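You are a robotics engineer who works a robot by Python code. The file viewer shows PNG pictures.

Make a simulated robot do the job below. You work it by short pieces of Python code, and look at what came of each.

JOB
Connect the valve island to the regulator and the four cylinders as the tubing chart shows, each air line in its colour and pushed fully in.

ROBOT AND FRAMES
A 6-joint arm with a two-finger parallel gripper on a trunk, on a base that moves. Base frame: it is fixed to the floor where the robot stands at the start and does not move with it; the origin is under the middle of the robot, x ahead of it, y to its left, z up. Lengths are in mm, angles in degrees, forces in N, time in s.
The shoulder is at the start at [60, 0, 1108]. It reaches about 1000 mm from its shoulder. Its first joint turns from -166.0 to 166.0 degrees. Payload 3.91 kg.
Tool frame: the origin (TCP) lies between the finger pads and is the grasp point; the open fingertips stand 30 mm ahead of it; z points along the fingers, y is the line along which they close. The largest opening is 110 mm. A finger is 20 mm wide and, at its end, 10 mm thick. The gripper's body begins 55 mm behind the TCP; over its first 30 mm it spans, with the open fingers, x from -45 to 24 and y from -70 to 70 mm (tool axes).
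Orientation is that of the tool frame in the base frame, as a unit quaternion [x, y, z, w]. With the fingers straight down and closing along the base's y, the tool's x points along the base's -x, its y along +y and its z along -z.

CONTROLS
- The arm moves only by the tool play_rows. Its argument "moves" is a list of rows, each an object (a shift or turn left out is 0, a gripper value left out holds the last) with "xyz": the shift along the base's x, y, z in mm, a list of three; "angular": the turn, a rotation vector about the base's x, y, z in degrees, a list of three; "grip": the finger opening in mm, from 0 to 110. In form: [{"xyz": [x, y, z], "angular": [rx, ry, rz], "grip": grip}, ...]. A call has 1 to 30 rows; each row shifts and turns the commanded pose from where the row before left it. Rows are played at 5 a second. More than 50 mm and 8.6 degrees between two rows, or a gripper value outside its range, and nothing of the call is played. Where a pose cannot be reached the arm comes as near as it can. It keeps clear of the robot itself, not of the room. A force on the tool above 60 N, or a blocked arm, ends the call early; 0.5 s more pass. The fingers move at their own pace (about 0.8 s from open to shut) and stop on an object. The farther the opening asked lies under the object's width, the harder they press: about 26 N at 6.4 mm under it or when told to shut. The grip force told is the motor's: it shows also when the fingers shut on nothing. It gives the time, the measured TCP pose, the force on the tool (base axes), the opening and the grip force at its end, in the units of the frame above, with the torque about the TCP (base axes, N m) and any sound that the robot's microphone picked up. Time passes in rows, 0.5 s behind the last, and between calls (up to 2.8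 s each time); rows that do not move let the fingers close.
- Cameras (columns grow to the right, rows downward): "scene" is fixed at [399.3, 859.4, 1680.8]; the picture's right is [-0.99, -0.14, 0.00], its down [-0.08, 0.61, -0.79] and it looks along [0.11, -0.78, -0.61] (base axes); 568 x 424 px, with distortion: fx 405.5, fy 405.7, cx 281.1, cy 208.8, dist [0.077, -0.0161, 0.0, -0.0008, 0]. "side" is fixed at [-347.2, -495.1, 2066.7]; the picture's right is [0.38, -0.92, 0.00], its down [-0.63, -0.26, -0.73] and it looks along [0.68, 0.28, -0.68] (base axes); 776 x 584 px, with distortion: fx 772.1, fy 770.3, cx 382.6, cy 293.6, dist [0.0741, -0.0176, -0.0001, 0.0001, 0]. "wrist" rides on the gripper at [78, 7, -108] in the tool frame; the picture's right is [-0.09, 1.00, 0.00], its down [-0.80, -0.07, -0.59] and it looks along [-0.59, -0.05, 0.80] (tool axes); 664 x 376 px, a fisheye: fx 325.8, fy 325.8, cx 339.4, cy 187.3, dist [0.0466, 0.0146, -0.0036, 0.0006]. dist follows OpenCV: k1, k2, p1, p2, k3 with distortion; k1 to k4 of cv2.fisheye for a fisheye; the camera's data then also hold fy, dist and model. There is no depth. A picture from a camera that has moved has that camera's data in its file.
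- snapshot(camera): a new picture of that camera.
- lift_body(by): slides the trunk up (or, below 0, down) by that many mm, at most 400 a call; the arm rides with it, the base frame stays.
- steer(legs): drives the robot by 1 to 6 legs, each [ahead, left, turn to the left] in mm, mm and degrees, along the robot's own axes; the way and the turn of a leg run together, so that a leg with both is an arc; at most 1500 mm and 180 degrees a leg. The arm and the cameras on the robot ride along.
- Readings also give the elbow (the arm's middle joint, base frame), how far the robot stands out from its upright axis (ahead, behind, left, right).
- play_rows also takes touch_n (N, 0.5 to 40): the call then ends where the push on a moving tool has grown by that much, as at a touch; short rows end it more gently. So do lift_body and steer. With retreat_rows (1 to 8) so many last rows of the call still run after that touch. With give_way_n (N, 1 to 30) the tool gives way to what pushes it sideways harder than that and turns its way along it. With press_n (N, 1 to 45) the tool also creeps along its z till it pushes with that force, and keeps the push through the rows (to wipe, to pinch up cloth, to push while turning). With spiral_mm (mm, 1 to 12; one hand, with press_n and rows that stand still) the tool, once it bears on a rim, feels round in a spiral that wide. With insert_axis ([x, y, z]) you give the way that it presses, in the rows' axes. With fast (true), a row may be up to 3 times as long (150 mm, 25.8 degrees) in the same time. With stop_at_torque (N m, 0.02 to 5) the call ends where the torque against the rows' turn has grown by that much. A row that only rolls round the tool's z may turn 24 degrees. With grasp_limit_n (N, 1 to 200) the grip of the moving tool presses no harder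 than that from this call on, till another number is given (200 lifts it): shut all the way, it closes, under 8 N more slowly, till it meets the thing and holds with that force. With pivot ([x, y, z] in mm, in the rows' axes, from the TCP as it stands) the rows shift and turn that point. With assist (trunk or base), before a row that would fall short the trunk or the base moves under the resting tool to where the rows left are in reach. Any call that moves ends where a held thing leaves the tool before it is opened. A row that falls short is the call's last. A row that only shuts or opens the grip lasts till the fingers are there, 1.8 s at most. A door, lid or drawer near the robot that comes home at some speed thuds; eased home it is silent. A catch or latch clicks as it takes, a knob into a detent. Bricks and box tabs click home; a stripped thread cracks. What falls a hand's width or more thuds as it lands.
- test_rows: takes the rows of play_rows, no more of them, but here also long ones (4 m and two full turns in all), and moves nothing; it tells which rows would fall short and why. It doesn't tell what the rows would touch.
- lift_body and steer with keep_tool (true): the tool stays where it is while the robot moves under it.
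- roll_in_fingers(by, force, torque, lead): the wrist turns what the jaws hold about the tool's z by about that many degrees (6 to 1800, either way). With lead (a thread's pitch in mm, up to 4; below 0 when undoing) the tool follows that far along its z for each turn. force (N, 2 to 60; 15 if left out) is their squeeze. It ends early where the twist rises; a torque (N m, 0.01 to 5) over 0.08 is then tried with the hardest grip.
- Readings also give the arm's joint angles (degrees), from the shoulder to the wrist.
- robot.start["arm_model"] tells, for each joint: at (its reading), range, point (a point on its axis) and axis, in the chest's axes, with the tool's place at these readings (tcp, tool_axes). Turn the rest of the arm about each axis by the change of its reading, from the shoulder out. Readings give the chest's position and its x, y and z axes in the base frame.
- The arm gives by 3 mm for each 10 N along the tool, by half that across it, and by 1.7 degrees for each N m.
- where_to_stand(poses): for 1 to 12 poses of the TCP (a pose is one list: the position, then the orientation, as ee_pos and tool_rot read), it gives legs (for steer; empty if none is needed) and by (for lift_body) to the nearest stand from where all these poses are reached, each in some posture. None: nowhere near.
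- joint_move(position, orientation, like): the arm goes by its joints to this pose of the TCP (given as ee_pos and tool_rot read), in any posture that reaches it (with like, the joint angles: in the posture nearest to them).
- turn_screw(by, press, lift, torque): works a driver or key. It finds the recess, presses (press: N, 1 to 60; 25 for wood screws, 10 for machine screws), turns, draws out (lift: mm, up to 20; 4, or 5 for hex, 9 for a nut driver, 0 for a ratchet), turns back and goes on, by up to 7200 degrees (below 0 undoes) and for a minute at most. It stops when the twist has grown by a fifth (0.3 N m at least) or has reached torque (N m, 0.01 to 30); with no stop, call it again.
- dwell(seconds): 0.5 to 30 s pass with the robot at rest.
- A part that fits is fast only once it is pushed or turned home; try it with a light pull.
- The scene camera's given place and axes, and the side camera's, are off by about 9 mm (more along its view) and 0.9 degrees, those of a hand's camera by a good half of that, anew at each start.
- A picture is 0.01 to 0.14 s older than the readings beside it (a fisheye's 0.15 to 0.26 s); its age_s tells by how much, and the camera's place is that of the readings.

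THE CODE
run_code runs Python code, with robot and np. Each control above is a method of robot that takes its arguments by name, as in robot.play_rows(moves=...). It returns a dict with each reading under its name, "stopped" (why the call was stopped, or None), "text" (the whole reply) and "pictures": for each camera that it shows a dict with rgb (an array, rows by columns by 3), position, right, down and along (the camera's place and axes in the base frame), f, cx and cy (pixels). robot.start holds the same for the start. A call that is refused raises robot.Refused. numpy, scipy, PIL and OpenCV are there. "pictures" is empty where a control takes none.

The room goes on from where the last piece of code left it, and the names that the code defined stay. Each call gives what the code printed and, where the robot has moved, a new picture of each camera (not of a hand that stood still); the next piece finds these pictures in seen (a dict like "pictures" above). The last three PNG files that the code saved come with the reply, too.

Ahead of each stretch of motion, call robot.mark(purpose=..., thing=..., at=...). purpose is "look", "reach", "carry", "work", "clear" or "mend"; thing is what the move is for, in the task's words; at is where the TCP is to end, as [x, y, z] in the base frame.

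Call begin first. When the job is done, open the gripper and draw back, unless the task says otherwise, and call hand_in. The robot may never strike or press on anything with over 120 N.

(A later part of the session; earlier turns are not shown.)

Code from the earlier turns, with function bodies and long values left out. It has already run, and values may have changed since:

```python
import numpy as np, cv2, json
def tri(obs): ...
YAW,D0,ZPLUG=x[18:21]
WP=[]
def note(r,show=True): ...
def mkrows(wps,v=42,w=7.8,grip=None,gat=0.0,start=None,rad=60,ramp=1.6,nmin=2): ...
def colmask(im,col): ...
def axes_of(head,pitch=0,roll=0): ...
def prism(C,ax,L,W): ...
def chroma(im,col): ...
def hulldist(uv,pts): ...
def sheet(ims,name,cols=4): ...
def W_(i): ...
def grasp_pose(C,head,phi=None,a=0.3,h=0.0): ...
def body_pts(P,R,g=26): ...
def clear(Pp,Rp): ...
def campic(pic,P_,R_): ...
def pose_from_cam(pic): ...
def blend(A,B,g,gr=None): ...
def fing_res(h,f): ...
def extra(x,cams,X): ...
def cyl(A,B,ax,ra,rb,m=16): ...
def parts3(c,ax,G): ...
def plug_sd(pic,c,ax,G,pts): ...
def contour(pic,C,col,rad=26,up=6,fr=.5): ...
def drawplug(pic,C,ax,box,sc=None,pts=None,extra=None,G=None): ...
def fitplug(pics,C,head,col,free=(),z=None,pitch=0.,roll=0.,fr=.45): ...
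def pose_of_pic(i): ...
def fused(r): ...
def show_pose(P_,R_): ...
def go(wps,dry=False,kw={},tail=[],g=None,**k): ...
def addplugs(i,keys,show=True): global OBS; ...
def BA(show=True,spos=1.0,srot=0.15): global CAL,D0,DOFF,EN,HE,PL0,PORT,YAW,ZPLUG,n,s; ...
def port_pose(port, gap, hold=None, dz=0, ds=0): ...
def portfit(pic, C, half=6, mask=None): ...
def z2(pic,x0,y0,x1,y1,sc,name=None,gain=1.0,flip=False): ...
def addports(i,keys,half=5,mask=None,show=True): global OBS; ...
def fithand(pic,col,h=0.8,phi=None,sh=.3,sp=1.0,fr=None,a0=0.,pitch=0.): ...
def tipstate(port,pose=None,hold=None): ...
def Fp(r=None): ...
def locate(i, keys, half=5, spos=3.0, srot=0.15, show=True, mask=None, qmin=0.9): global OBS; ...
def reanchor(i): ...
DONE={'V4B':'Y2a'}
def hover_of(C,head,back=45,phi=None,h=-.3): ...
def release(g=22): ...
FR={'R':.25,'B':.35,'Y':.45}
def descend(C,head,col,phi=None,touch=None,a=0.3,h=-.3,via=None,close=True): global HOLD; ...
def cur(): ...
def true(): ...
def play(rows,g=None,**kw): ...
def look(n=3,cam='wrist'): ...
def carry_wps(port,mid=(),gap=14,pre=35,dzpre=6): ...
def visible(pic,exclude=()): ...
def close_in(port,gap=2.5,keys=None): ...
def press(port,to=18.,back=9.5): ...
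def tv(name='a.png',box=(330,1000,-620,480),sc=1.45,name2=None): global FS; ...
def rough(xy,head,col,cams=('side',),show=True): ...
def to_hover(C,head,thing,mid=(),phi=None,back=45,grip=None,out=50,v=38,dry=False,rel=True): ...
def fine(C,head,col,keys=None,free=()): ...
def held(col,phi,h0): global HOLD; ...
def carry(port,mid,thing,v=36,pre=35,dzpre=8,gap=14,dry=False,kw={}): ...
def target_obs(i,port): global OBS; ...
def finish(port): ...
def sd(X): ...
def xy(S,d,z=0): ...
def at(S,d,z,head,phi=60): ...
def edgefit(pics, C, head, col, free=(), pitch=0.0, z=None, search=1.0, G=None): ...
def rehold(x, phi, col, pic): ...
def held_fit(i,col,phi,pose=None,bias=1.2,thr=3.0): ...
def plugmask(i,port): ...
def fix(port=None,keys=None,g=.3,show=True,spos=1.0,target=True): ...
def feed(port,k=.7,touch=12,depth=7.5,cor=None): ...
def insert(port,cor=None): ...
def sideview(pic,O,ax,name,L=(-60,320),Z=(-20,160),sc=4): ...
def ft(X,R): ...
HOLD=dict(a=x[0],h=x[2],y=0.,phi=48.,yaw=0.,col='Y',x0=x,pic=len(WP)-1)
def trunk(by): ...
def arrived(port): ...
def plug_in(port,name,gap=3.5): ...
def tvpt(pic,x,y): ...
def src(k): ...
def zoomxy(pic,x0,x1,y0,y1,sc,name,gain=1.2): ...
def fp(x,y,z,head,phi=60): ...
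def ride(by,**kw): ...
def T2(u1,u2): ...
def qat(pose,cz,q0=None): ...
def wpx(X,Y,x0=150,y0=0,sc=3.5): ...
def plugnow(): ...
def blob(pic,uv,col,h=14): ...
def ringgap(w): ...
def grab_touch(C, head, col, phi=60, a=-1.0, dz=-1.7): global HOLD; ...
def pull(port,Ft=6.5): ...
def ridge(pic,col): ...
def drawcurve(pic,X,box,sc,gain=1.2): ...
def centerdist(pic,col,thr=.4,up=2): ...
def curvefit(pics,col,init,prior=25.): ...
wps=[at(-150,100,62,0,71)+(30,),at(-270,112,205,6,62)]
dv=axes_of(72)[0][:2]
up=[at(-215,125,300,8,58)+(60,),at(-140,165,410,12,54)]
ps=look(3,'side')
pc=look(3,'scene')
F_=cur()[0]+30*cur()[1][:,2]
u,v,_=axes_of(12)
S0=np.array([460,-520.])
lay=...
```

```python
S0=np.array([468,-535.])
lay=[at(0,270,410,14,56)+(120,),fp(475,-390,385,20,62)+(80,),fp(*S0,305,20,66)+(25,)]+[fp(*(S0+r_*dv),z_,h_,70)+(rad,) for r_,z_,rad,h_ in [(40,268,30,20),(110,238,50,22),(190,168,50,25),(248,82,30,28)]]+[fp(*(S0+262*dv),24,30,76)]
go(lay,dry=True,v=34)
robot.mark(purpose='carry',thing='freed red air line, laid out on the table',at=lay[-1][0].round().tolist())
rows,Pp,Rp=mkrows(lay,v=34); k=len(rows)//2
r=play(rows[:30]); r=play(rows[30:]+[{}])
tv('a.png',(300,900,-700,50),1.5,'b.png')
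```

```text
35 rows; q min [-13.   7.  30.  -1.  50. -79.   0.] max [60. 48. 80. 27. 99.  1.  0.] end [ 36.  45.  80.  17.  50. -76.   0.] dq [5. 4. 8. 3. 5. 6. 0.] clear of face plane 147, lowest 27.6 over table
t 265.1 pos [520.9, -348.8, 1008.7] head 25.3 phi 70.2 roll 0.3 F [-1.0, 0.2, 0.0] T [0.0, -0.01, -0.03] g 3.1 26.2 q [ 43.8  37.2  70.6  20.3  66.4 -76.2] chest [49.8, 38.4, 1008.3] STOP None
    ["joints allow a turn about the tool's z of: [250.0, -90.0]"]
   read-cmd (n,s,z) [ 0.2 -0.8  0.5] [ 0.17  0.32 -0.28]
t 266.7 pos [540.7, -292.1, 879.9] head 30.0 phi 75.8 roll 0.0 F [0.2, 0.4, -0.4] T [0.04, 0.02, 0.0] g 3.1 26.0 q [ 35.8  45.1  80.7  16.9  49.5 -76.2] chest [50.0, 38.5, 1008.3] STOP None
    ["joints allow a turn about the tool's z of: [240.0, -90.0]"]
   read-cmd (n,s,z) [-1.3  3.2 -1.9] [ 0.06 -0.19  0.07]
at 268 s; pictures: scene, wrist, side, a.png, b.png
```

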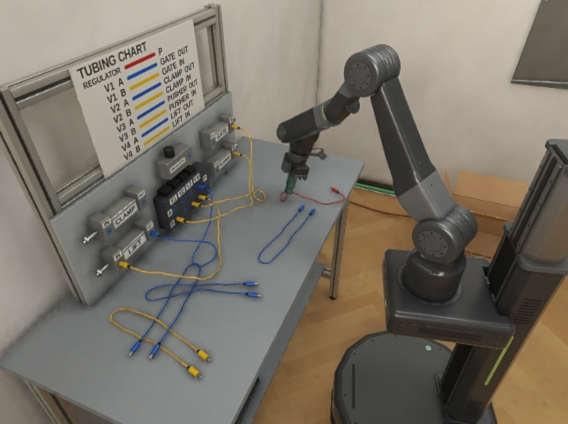

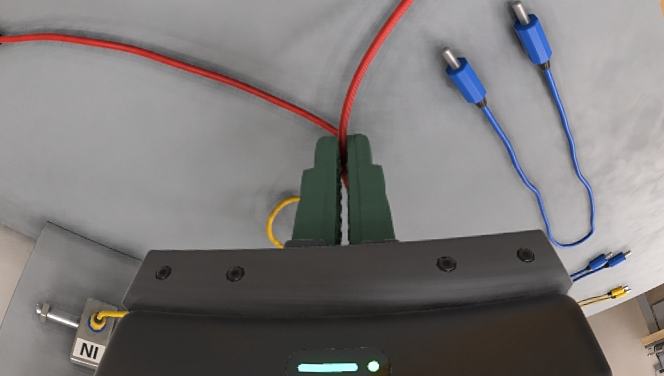

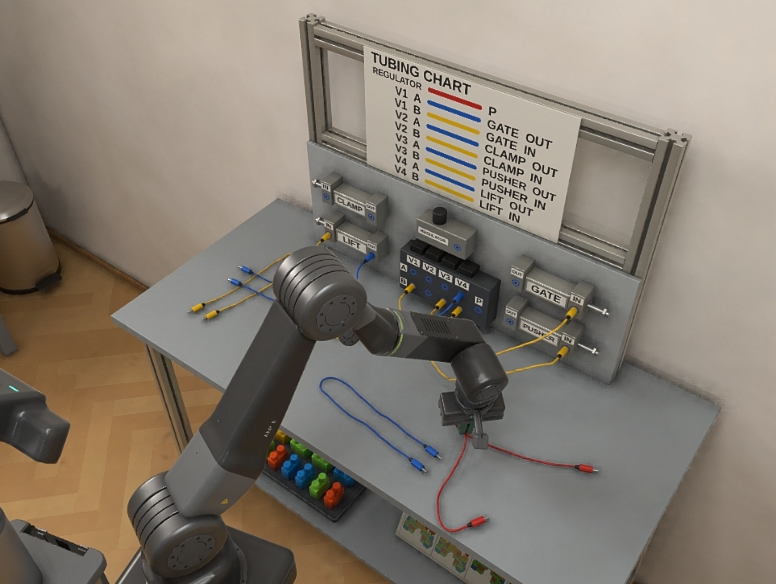

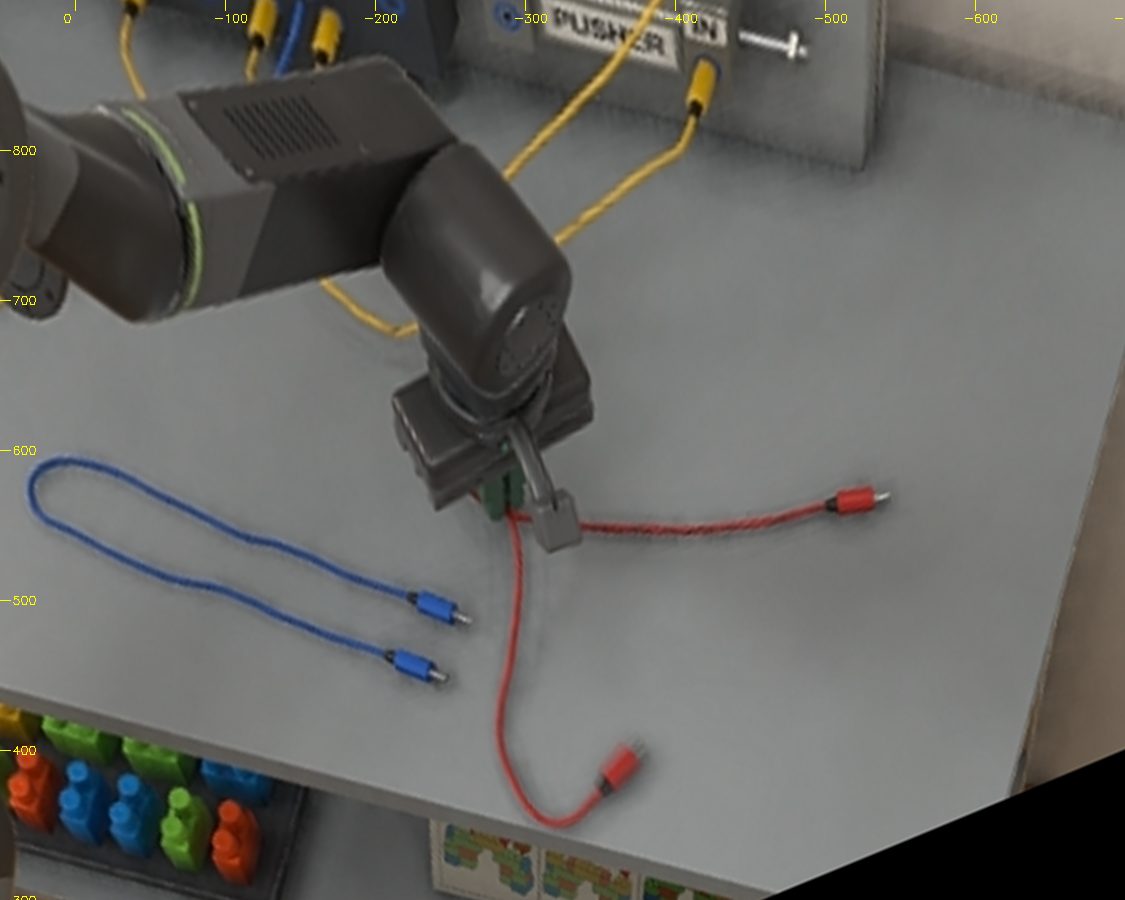

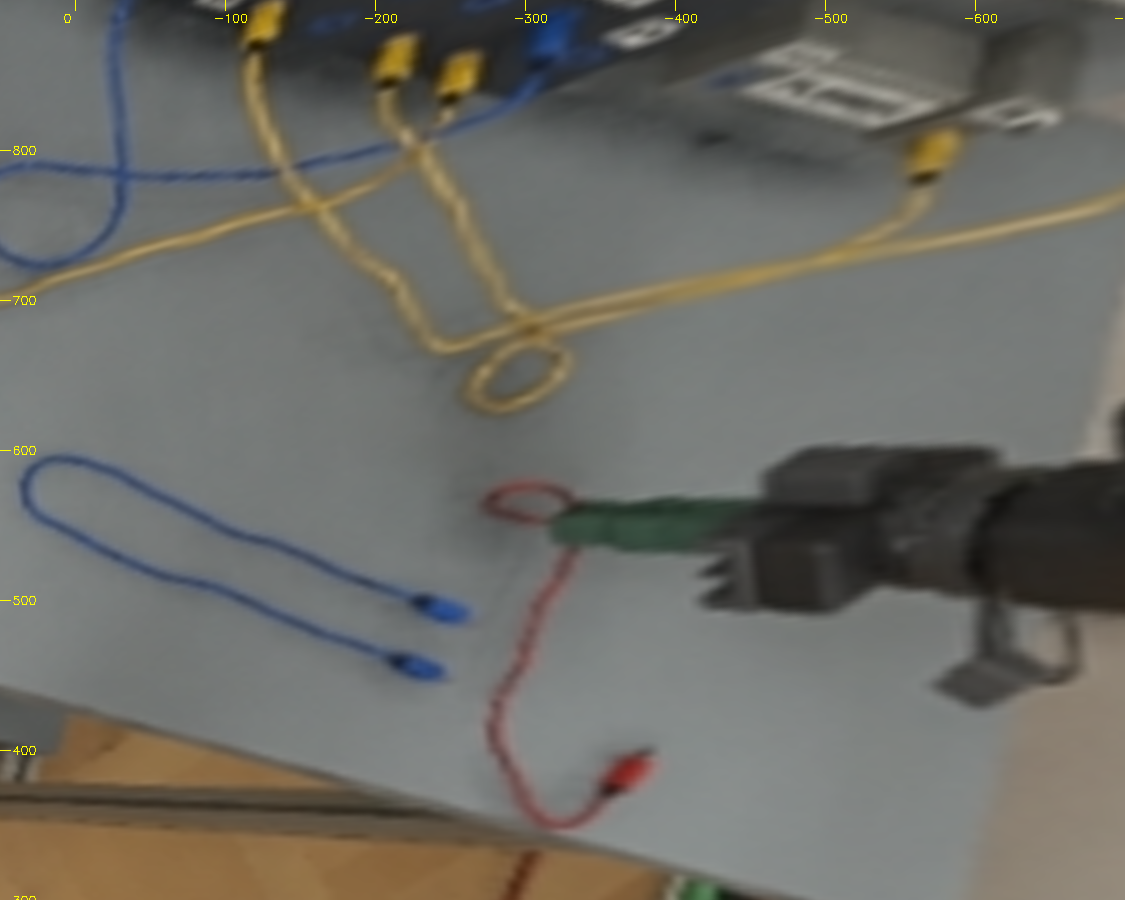

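```python
robot.mark(purpose='clear',thing='freed red air line',at=(cur()[0]-50*cur()[1][:,2]).round().tolist())
r=note(robot.play_rows(moves=[{'grip':22},{}]))
tv('a.png',(300,900,-700,50),1.2)
fa=rough((390,-365),-42,'R'); fb=rough((567,-520),-85,'R'); sheet(fa['ims']+fb['ims'],'b.png')
for f in (fa,fb):
    for ph in (60,66):
        to_hover(f['C'],f['head'],'x',dry=True,phi=ph,out=60)
        print(qat(grasp_pose(f['C'],f['head'],ph),1008))
```

```text
t 268.2 pos [540.2, -292.6, 880.0] head 30.0 phi 75.8 roll 0.1 F [0.0, -0.7, 0.0] T [0.02, -0.04, -0.01] g 22.0 0.1 q [ 35.9  45.1  80.6  16.9  49.6 -76.3] chest [50.0, 38.5, 1008.3] STOP None
    ['mean force: [0.3, 0.04, 0.24]', "joints allow a turn about the tool's z of: [240.0, -90.0]"]
rough [ 378.8 -368.5  828.6] -51.0 0.54
rough [ 562.7 -520.   828.6] -79.1 0.54
14 rows; q min [ 36.  27.  80. -19.   1. -76.   0.] max [ 49.  45. 118.  18.  54.  21.   3.] end [ 49.  32. 117. -14.   1.  15.   3.] dq [ 2.  3.  4. 21.  8. 25.  2.] clear of face plane 197, lowest 27.3 over table
(array([ 49.,  39., 111.,   5.,  -1.,  -3.]), 3.4)
14 rows; q min [ 36.  28.  80.  -5.  13. -76.   0.] max [ 48.  45. 111.  17.  54.   7.   0.] end [ 48.  32. 111.  -5.  13.   7.   0.] dq [ 2.  3.  3.  6.  5. 11.  0.] clear of face plane 197, lowest 27.3 over table
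(array([ 54.,  40., 117., -67.,  -2.,  64.]), 0.0)
18 rows; q min [ 36.  40.  74. -35.  29. -76.   0.] max [40. 54. 82. 17. 54. 66.  0.] end [ 40.  54.  74. -35.  33.  66.   0.] dq [ 1.  3.  3.  6.  4. 12.  0.] clear of face plane 130, lowest 27.3 over table
(array([ 41.,  59.,  70., -37.,  31.,  67.]), 0.0)
18 rows; q min [ 36.  40.  67. -23.  38. -76.   0.] max [41. 55. 81. 17. 54. 53.  0.] end [ 41.  55.  67. -23.  41.  53.   0.] dq [ 1.  3.  3.  4.  4. 10.  0.] clear of face plane 125, lowest 27.3 over table
(array([ 42.,  60.,  64., -23.,  39.,  54.]), 0.0)
at 268 s; pictures: scene, wrist, side, a.png, b.png
```

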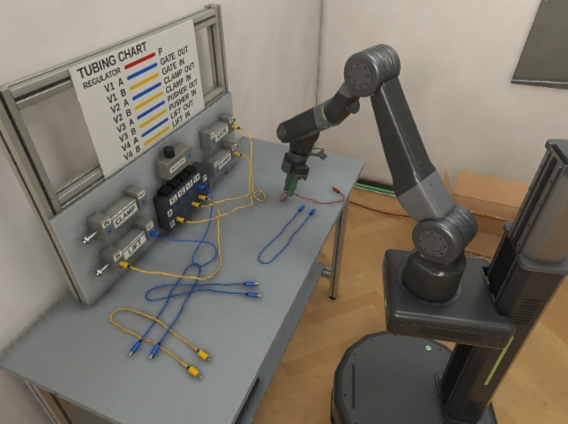

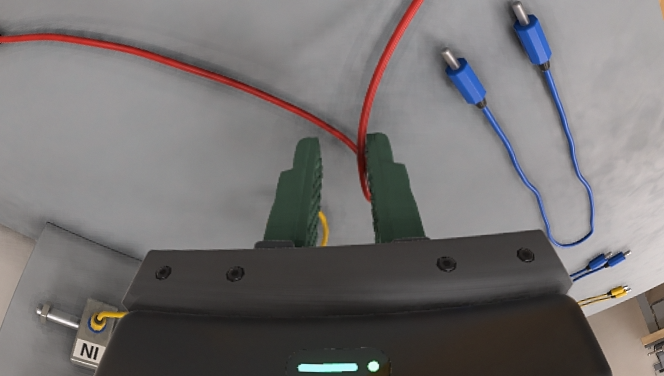

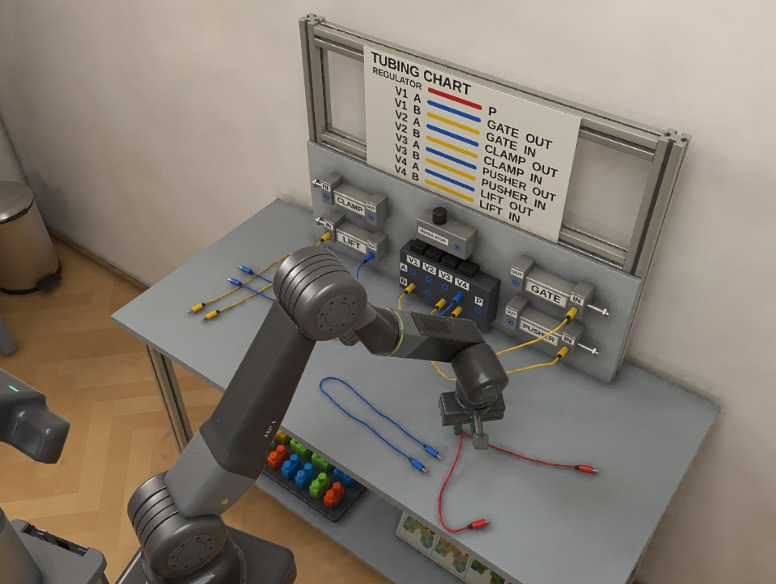

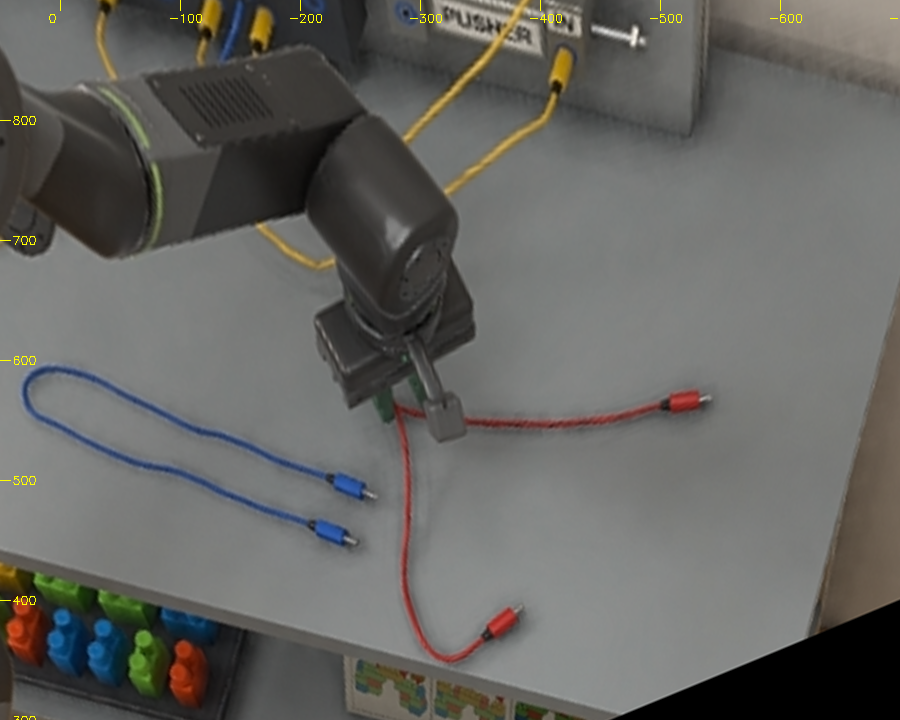

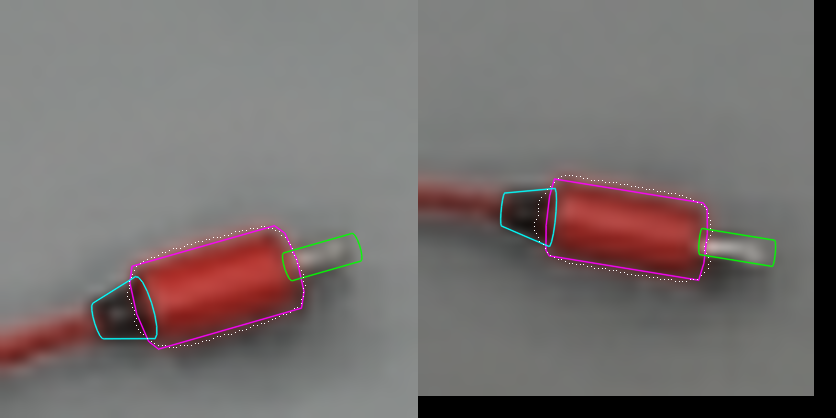

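```python
f=fb; C=f['C']; hd=-82
w=to_hover(C,hd,'red air line end for P',phi=60,out=65,rel=False,v=36,mid=[fp(545,-400,110,-35,68)+(60,)])
f=fine(C,hd,'R')
tv('b.png',(300,900,-700,50),1.2)
```

```text
18 rows; q min [ 36.  38.  73. -36.  33. -76.   0.] max [40. 55. 81. 17. 55. 70.  0.] end [ 39.  55.  73. -36.  35.  70.   0.] dq [ 1.  4.  3.  7.  4. 13.  0.] clear of face plane 127, lowest 27.3 over table
t 272.2 pos [557.1, -482.0, 893.9] head -81.9 phi 60.1 roll 0.0 F [-1.1, 0.1, 0.9] T [0.0, 0.0, -0.02] g 22.0 0.0 q [ 39.2  54.5  72.6 -35.7  35.4  69. ] chest [50.2, 38.1, 1008.3] STOP None
    ["joints allow a turn about the tool's z of: [100.0, -240.0]"]
   read-cmd (n,s,z) [-0.8 -1.   0.6] [0.09 0.01 0.14]
pic 68
fine [ 562.1 -515.6  -82.2] rms 0.98 moved [-0.6  4.4  0. ]
at 272 s; pictures: scene, wrist, side, a.png, b.png
```

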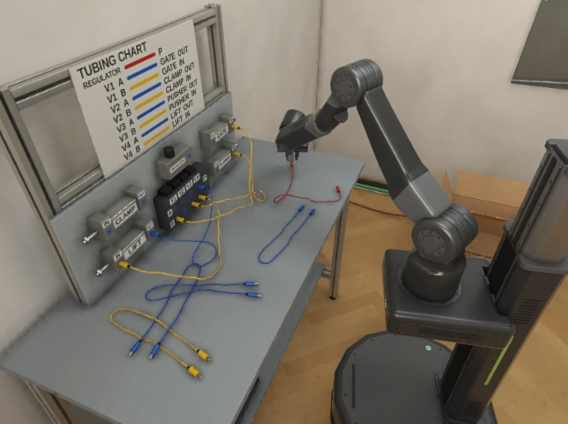

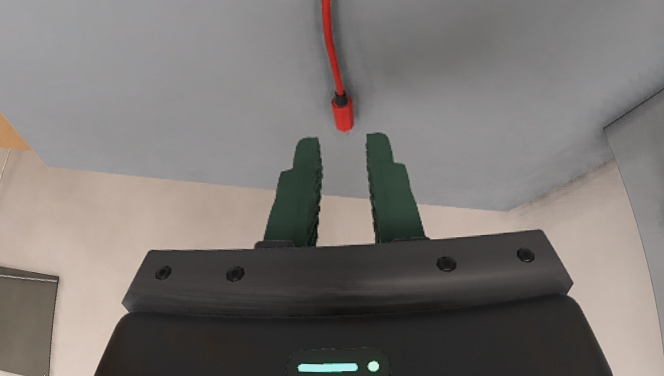

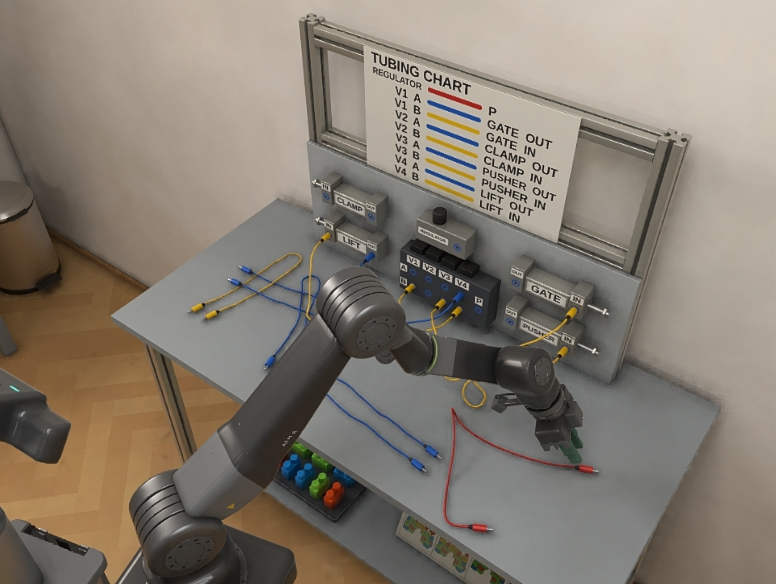

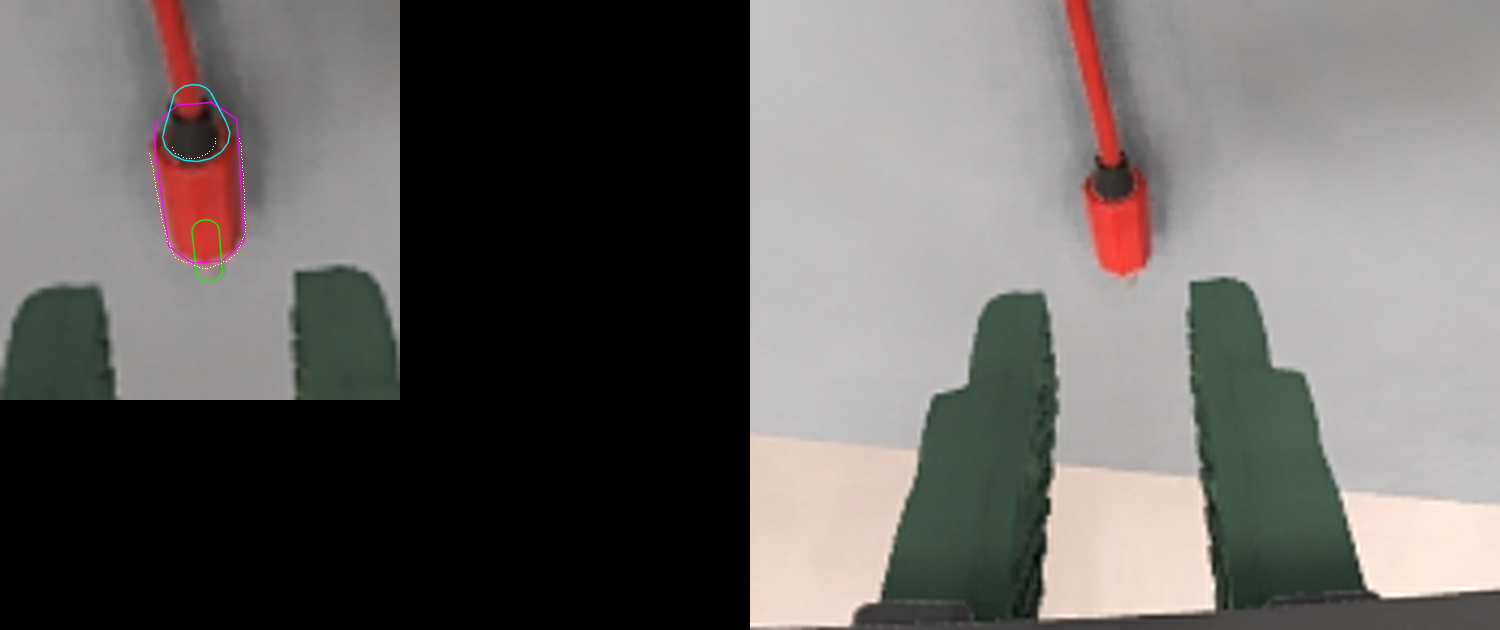

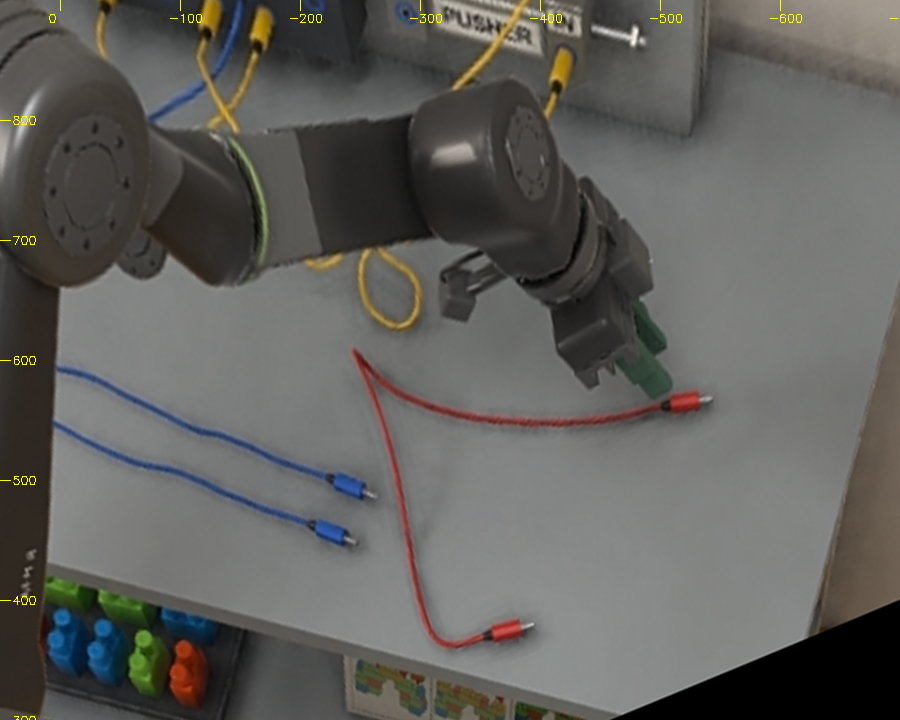

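```python
w=W_(len(WP)-1)
for fr in (.3,.4,.5,.6,.7):
    g_=fitplug([w],f['C'],f['head'],'R',fr=fr,z=ZPLUG-1.7); print(fr,g_['x'].round(1),round(g_['rms'],2))
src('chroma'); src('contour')
```

```text
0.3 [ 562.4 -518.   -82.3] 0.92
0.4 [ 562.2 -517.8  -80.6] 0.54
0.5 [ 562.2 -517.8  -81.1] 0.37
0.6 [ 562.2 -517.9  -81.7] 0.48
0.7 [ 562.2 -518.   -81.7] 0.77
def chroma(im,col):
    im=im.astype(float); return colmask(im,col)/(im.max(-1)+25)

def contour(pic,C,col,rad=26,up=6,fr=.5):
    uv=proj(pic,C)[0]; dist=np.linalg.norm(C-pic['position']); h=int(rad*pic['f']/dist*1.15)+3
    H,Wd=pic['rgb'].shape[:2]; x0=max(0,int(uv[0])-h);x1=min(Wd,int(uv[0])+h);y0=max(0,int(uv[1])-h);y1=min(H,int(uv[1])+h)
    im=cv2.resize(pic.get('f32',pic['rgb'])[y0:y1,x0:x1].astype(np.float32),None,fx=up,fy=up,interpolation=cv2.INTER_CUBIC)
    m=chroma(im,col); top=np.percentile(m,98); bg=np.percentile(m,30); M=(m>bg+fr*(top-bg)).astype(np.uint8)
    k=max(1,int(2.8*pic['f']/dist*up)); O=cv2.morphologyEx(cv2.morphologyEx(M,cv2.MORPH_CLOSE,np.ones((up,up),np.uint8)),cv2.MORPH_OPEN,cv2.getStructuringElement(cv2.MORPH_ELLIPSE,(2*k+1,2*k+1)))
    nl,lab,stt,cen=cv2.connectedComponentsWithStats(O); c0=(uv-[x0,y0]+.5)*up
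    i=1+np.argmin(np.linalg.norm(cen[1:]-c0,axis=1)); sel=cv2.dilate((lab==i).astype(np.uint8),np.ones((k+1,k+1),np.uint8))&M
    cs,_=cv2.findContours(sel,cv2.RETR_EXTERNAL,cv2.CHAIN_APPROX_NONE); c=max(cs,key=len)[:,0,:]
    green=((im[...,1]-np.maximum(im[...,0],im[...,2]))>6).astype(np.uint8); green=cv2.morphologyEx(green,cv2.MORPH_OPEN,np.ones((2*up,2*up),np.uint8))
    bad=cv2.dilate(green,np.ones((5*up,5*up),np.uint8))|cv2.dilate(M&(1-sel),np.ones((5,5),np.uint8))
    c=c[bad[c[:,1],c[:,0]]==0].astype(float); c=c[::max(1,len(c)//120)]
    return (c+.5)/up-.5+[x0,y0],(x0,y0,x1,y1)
at 272 s; pictures: none, as the robot has not moved
```

```python
FR['R']=.5
_fithand=fithand
def fithand(pic,col,**k):
    if k.get('fr') is None: k['fr']=FR[col]
    return _fithand(pic,col,**k)
print(FR)
f=fitplug([w],f['C'],f['head'],'R',fr=.5,z=ZPLUG-1.7)
r=grab_touch(f['C'],f['head'],'R',a=-0.5)
```

```text
{'R': 0.5, 'B': 0.35, 'Y': 0.45}
t 273.7 pos [561.1, -502.3, 853.5] head -81.2 phi 60.3 roll 0.0 F [0.4, 0.1, -0.3] T [0.01, 0.03, 0.0] g 22.0 0.1 q [ 40.6  59.4  70.2 -37.2  32.6  69.3] chest [50.2, 38.1, 1008.3] STOP None
    ["joints allow a turn about the tool's z of: [100.0, -240.0]"]
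   read-cmd (n,s,z) [ 1.2 -0.5 -0.4] [ 0.25  0.03 -0.05]
t 275.3 pos [559.8, -503.3, 850.7] head -81.2 phi 60.3 roll 0.0 F [0.2, -0.5, 0.4] T [-0.02, -0.02, 0.01] g 22.0 0.0 q [ 40.6  59.6  70.3 -37.5  32.3  69.7] chest [50.2, 38.1, 1008.3] STOP stopped in row 5: the force on the tool changed by as much as was asked; the commanded pose now lies on the row's line, as far along as the tool got
    ["joints allow a turn about the tool's z of: [100.0, -240.0]", "stopped in row 5: the force on the tool changed by as much as was asked; the commanded pose now lies on the row's line, as far along as the tool got"]
   read-cmd (n,s,z) [0.1 0.8 0. ] [ 0.24  0.03 -0.05]
touch at -4.0 [0.3 0.4 0.4] True
t 276.1 pos [560.5, -502.3, 851.6] head -81.2 phi 60.3 roll -0.1 F [0.1, 0.1, 1.2] T [0.01, -0.01, -0.01] g 12.0 25.9 q [ 40.6  59.6  70.1 -37.3  32.4  69.5] chest [50.2, 38.1, 1008.3] STOP None
    ['mean force: [0.1, 0.16, 0.94]', "joints allow a turn about the tool's z of: [100.0, -240.0]"]
   read-cmd (n,s,z) [ 0.5 -0.5  0.9] [ 0.26  0.11 -0.06]
pic 69
in hand: a 3.18 y -0.09 h 0.98 yaw -0.0 pitch 2.8  rms 0.44 n 124
at 276 s; pictures: scene, wrist, side, a.png
```

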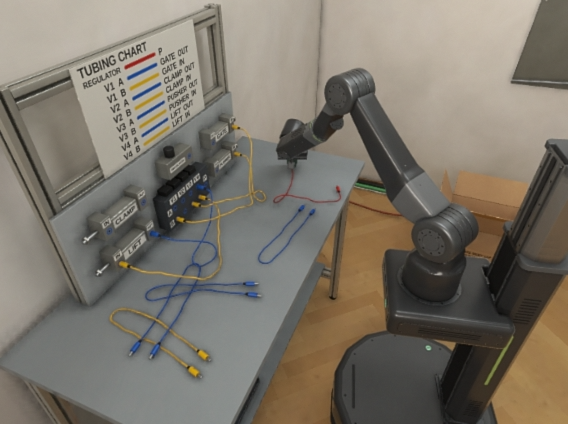

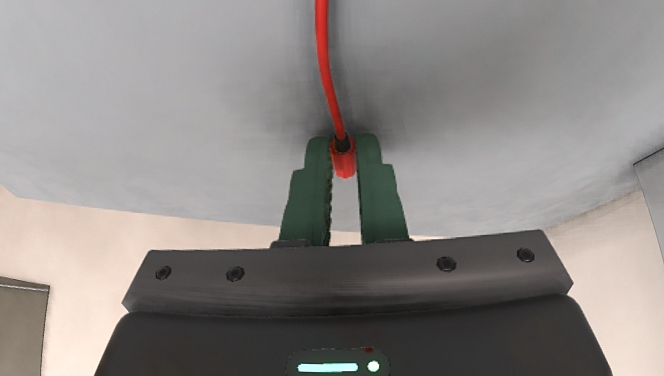

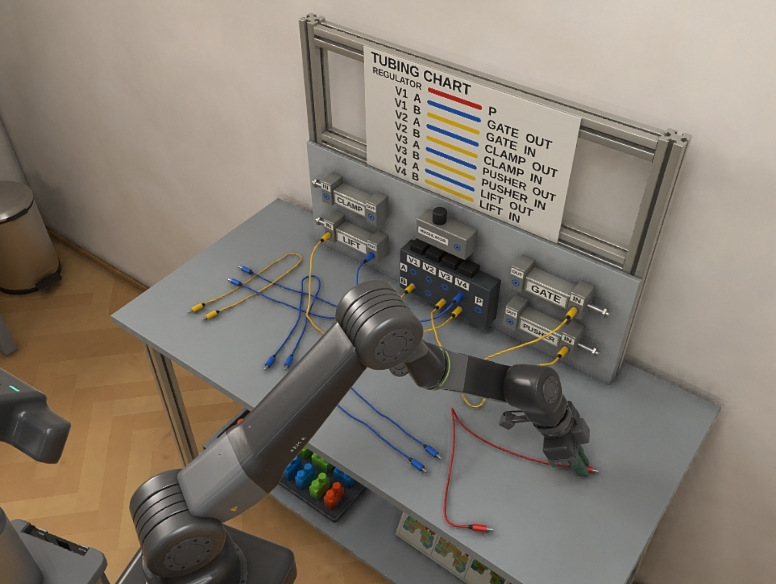

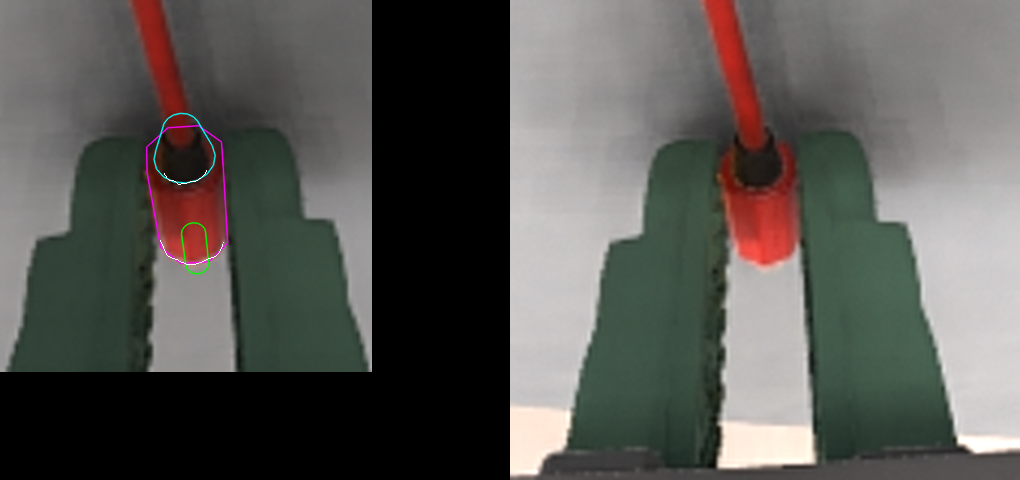

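```python
print(sd(f['C']))
mid=[at(505,178,75,-78)+(40,),at(330,240,165,-40,62)+(90,),at(178,125,135,-16,60)+(50,)]
carry('P',mid,'red air line end',dry=True,v=36,pre=25,dzpre=14)
w=carry('P',mid,'red air line end',v=36,pre=25,dzpre=14)
tv('b.png',(300,900,-700,50),1.2)
```

```text
[516. 175.]
17 rows; q min [ 16.  30.  67. -38.  31.  -1.   0.] max [41. 60. 90.  1. 36. 70.  0.] end [16. 51. 67.  1. 32. -1.  0.] dq [3. 5. 5. 5. 2. 8. 0.] clear of face plane 33, lowest -2.8 over table
17 rows; q min [ 16.  30.  67. -38.  31.  -1.   0.] max [41. 60. 90.  1. 36. 70.  0.] end [16. 51. 67.  1. 32. -1.  0.] dq [3. 5. 5. 5. 2. 8. 0.] clear of face plane 33, lowest -2.8 over table
t 280.0 pos [766.7, -213.1, 930.0] head -14.9 phi 59.6 roll 0.2 F [0.3, 0.0, -0.2] T [-0.01, 0.01, -0.02] g 12.0 25.8 q [15.9 50.7 66.9  1.  32.  -1.4] chest [50.5, 39.7, 1007.6] STOP None
    ["joints allow a turn about the tool's z of: [170.0, -170.0]"]
   read-cmd (n,s,z) [ 0.3 -0.9  2.1] [ 0.14 -0.42 -0.04]
pic 70
in hand: a 3.42 y -0.17 h 0.90 yaw -0.2 pitch 2.9  rms 0.54 n 158
  V1A ds -0.50 dz -0.22 q 0.96;  V2A ds -0.02 dz -0.26 q 0.97;  V3A ds 0.37 dz -0.26 q 0.97;  V2B ds -0.04 dz -0.69 q 0.95;  PO ds 1.89 dz -0.53 q 0.99;  P ds 1.18 dz -0.48 q 0.97;
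  e [ 1.67 -1.05 -0.29] [-0.03 -0.01  0.02] rms 0.2 pos [ 768.5 -212.7  929.3] head -14.9 phi 59.7 roll 0.2
  tip in/right/up [-12.   -1.8   1.7]  commanded [-13.3  -0.7   0.8]
  ring residual ds 0.03 dz -0.02 q 0.97
at 280 s; pictures: scene, wrist, side, a.png, b.png
```

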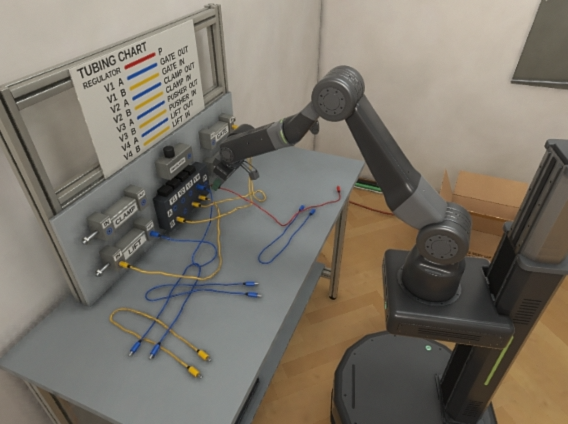

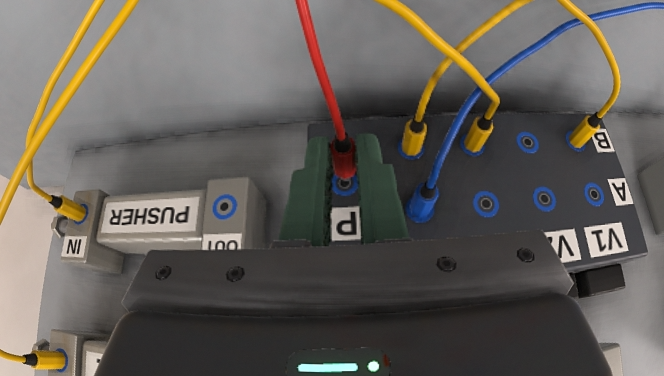

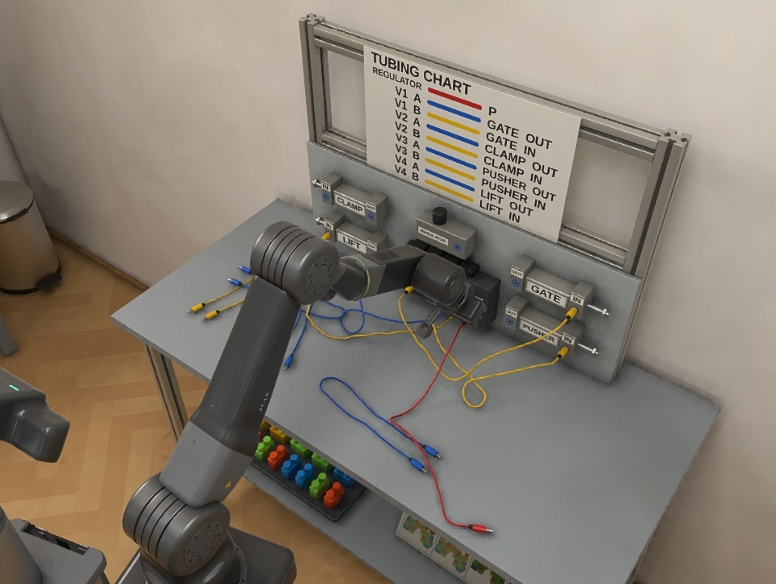

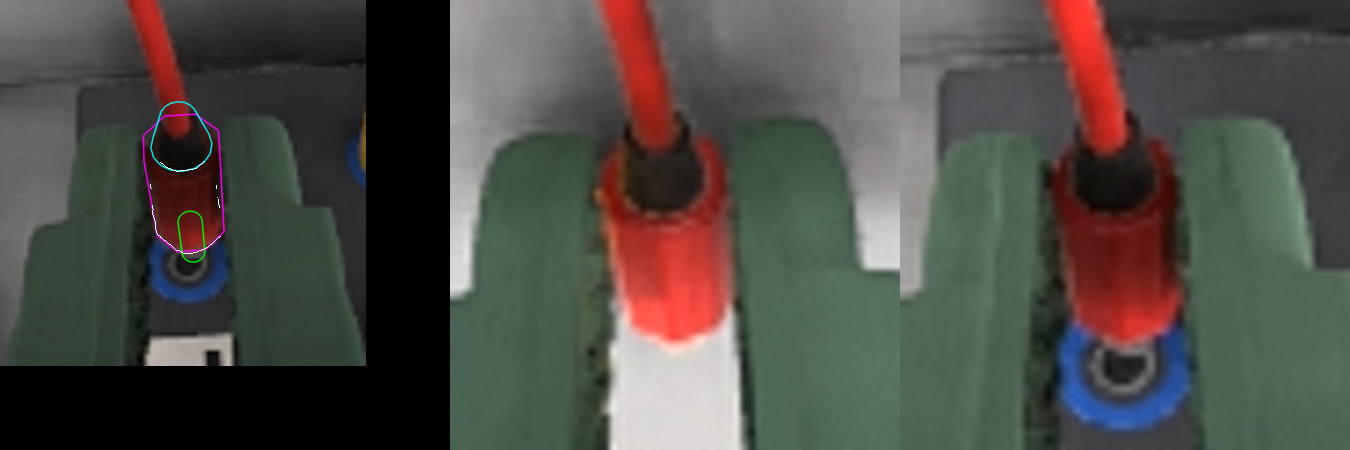

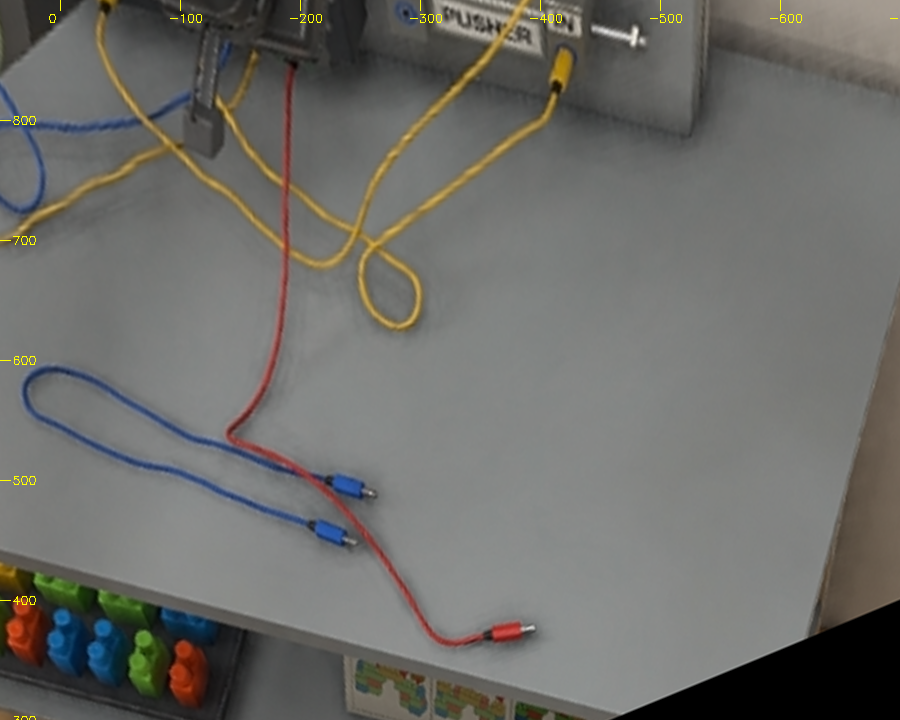

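```python
def ringgap(w):
    im=w['f32'][165:198,338:352]; y=colmask(im,HOLD['col']).mean(1); b=colmask(im,'B').mean(1)
    def edge(p):
        k=int(np.argmax(p)); t=(p[k]+p[-1])/2
        while k<len(p)-1 and p[k]>t: k+=1
        return k-1+(p[k-1]-t)/(p[k-1]-p[k])
    return round(float(edge(y)),1),round(float(edge(b)),1),round(float(edge(b)-edge(y)),1)
HOLD.update(a=2.8,h=1.0)
ok=plug_in('P','Rb'); print(ok,DONE)
tv('b.png',(300,900,-700,50),1.5,'c.png')
```

```text
t 281.2 pos [775.0, -216.9, 926.1] head -15.0 phi 59.8 roll 0.1 F [0.1, -0.2, 0.5] T [0.0, 0.03, -0.03] g 12.0 26.2 q [16.1 51.9 64.9  1.1 32.9 -1.7] chest [50.6, 39.6, 1007.6] STOP None
    ["joints allow a turn about the tool's z of: [170.0, -170.0]"]
   read-cmd (n,s,z) [-1.6  0.7 -1.8] [ 0.06 -0.18 -0.08]
pic 71
  V1A ds -0.24 dz -1.59 q 0.96;  V2A ds -0.12 dz -1.57 q 0.98;  V3A ds -0.04 dz -1.48 q 0.98;  V2B ds -0.10 dz -1.72 q 0.96;  PO ds 0.14 dz -1.39 q 0.99;  P ds 0.11 dz -1.49 q 0.97;
  e [ 0.14 -0.1   1.13] [ 0.02 -0.09 -0.03] rms 0.13 pos [ 775.6 -216.8  927.7] head -15.0 phi 59.8 roll 0.1
  tip in/right/up [-4.5  0.5  0. ]  commanded [-3.8  0.1 -0.3]
  ring residual ds 0.00 dz -0.03 q 0.97
t 282.6 pos [784.7, -218.3, 925.4] head -15.1 phi 60.2 roll 0.2 F [-4.1, 0.9, -1.3] T [0.04, 0.19, 0.0] g 12.0 25.6 q [16.  53.1 62.3  1.1 34.7 -1.6] chest [50.3, 39.8, 1007.6] STOP None
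    ["joints allow a turn about the tool's z of: [170.0, -170.0]"]
   read-cmd (n,s,z) [-2.8 -0.3 -2.1] [ 0.23  0.19 -0.14]
  fed: tip [ 4.5 -0.4 -2.6] cmd [ 7.5 -0.2 -0.3] F [-4.2  0.2 -1.3]
t 283.8 pos [791.9, -220.3, 927.0] head -15.0 phi 60.8 roll -0.0 F [-14.0, 2.8, -1.1] T [0.08, 0.34, 0.03] g 12.0 25.7 q [15.9 54.2 60.1  0.8 36.4 -1.5] chest [49.5, 40.0, 1008.2] STOP None
    ["joints allow a turn about the tool's z of: [170.0, -170.0]", 'heard: snap']
   read-cmd (n,s,z) [-5.9 -0.2 -0.5] [ 0.18  0.82 -0.05]
  pressed: tip [11.7 -0.3 -1.4] cmd [18.  -0.2 -0.3] F [-14.2   0.9  -1.1] ['heard: snap']
t 284.9 pos [790.7, -220.1, 925.7] head -14.7 phi 59.8 roll -0.1 F [8.0, 0.3, -3.9] T [0.03, -0.02, 0.05] g 12.0 26.7 q [16.  53.5 61.6  1.1 34.6 -1.9] chest [52.7, 38.5, 1007.2] STOP None
    ['mean force: [7.12, -0.51, -3.44]', "joints allow a turn about the tool's z of: [170.0, -170.0]"]
   read-cmd (n,s,z) [ 2.3 -0.1 -1.8] [-0.15 -0.09  0.25]
pic 72
  tip in/right/up [12.1 -0.2 -0.7]  commanded [ 8.6 -0.2 -0.3]
  pulled: F [ 7.  -1.3 -3.4] [] ring (11.3, 17.3, 6.1)
HOLDS
True {'V4B': 'Y2a', 'V4A': 'B3a', 'LO': 'B3b', 'PI': 'Y3a', 'V3B': 'Y3b', 'GI': 'Y4b', 'LI': 'Y2b', 'V1B': 'Y4a', 'P': 'Rb'}
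at 285 s; pictures: scene, wrist, side, a.png, b.png, c.png
```

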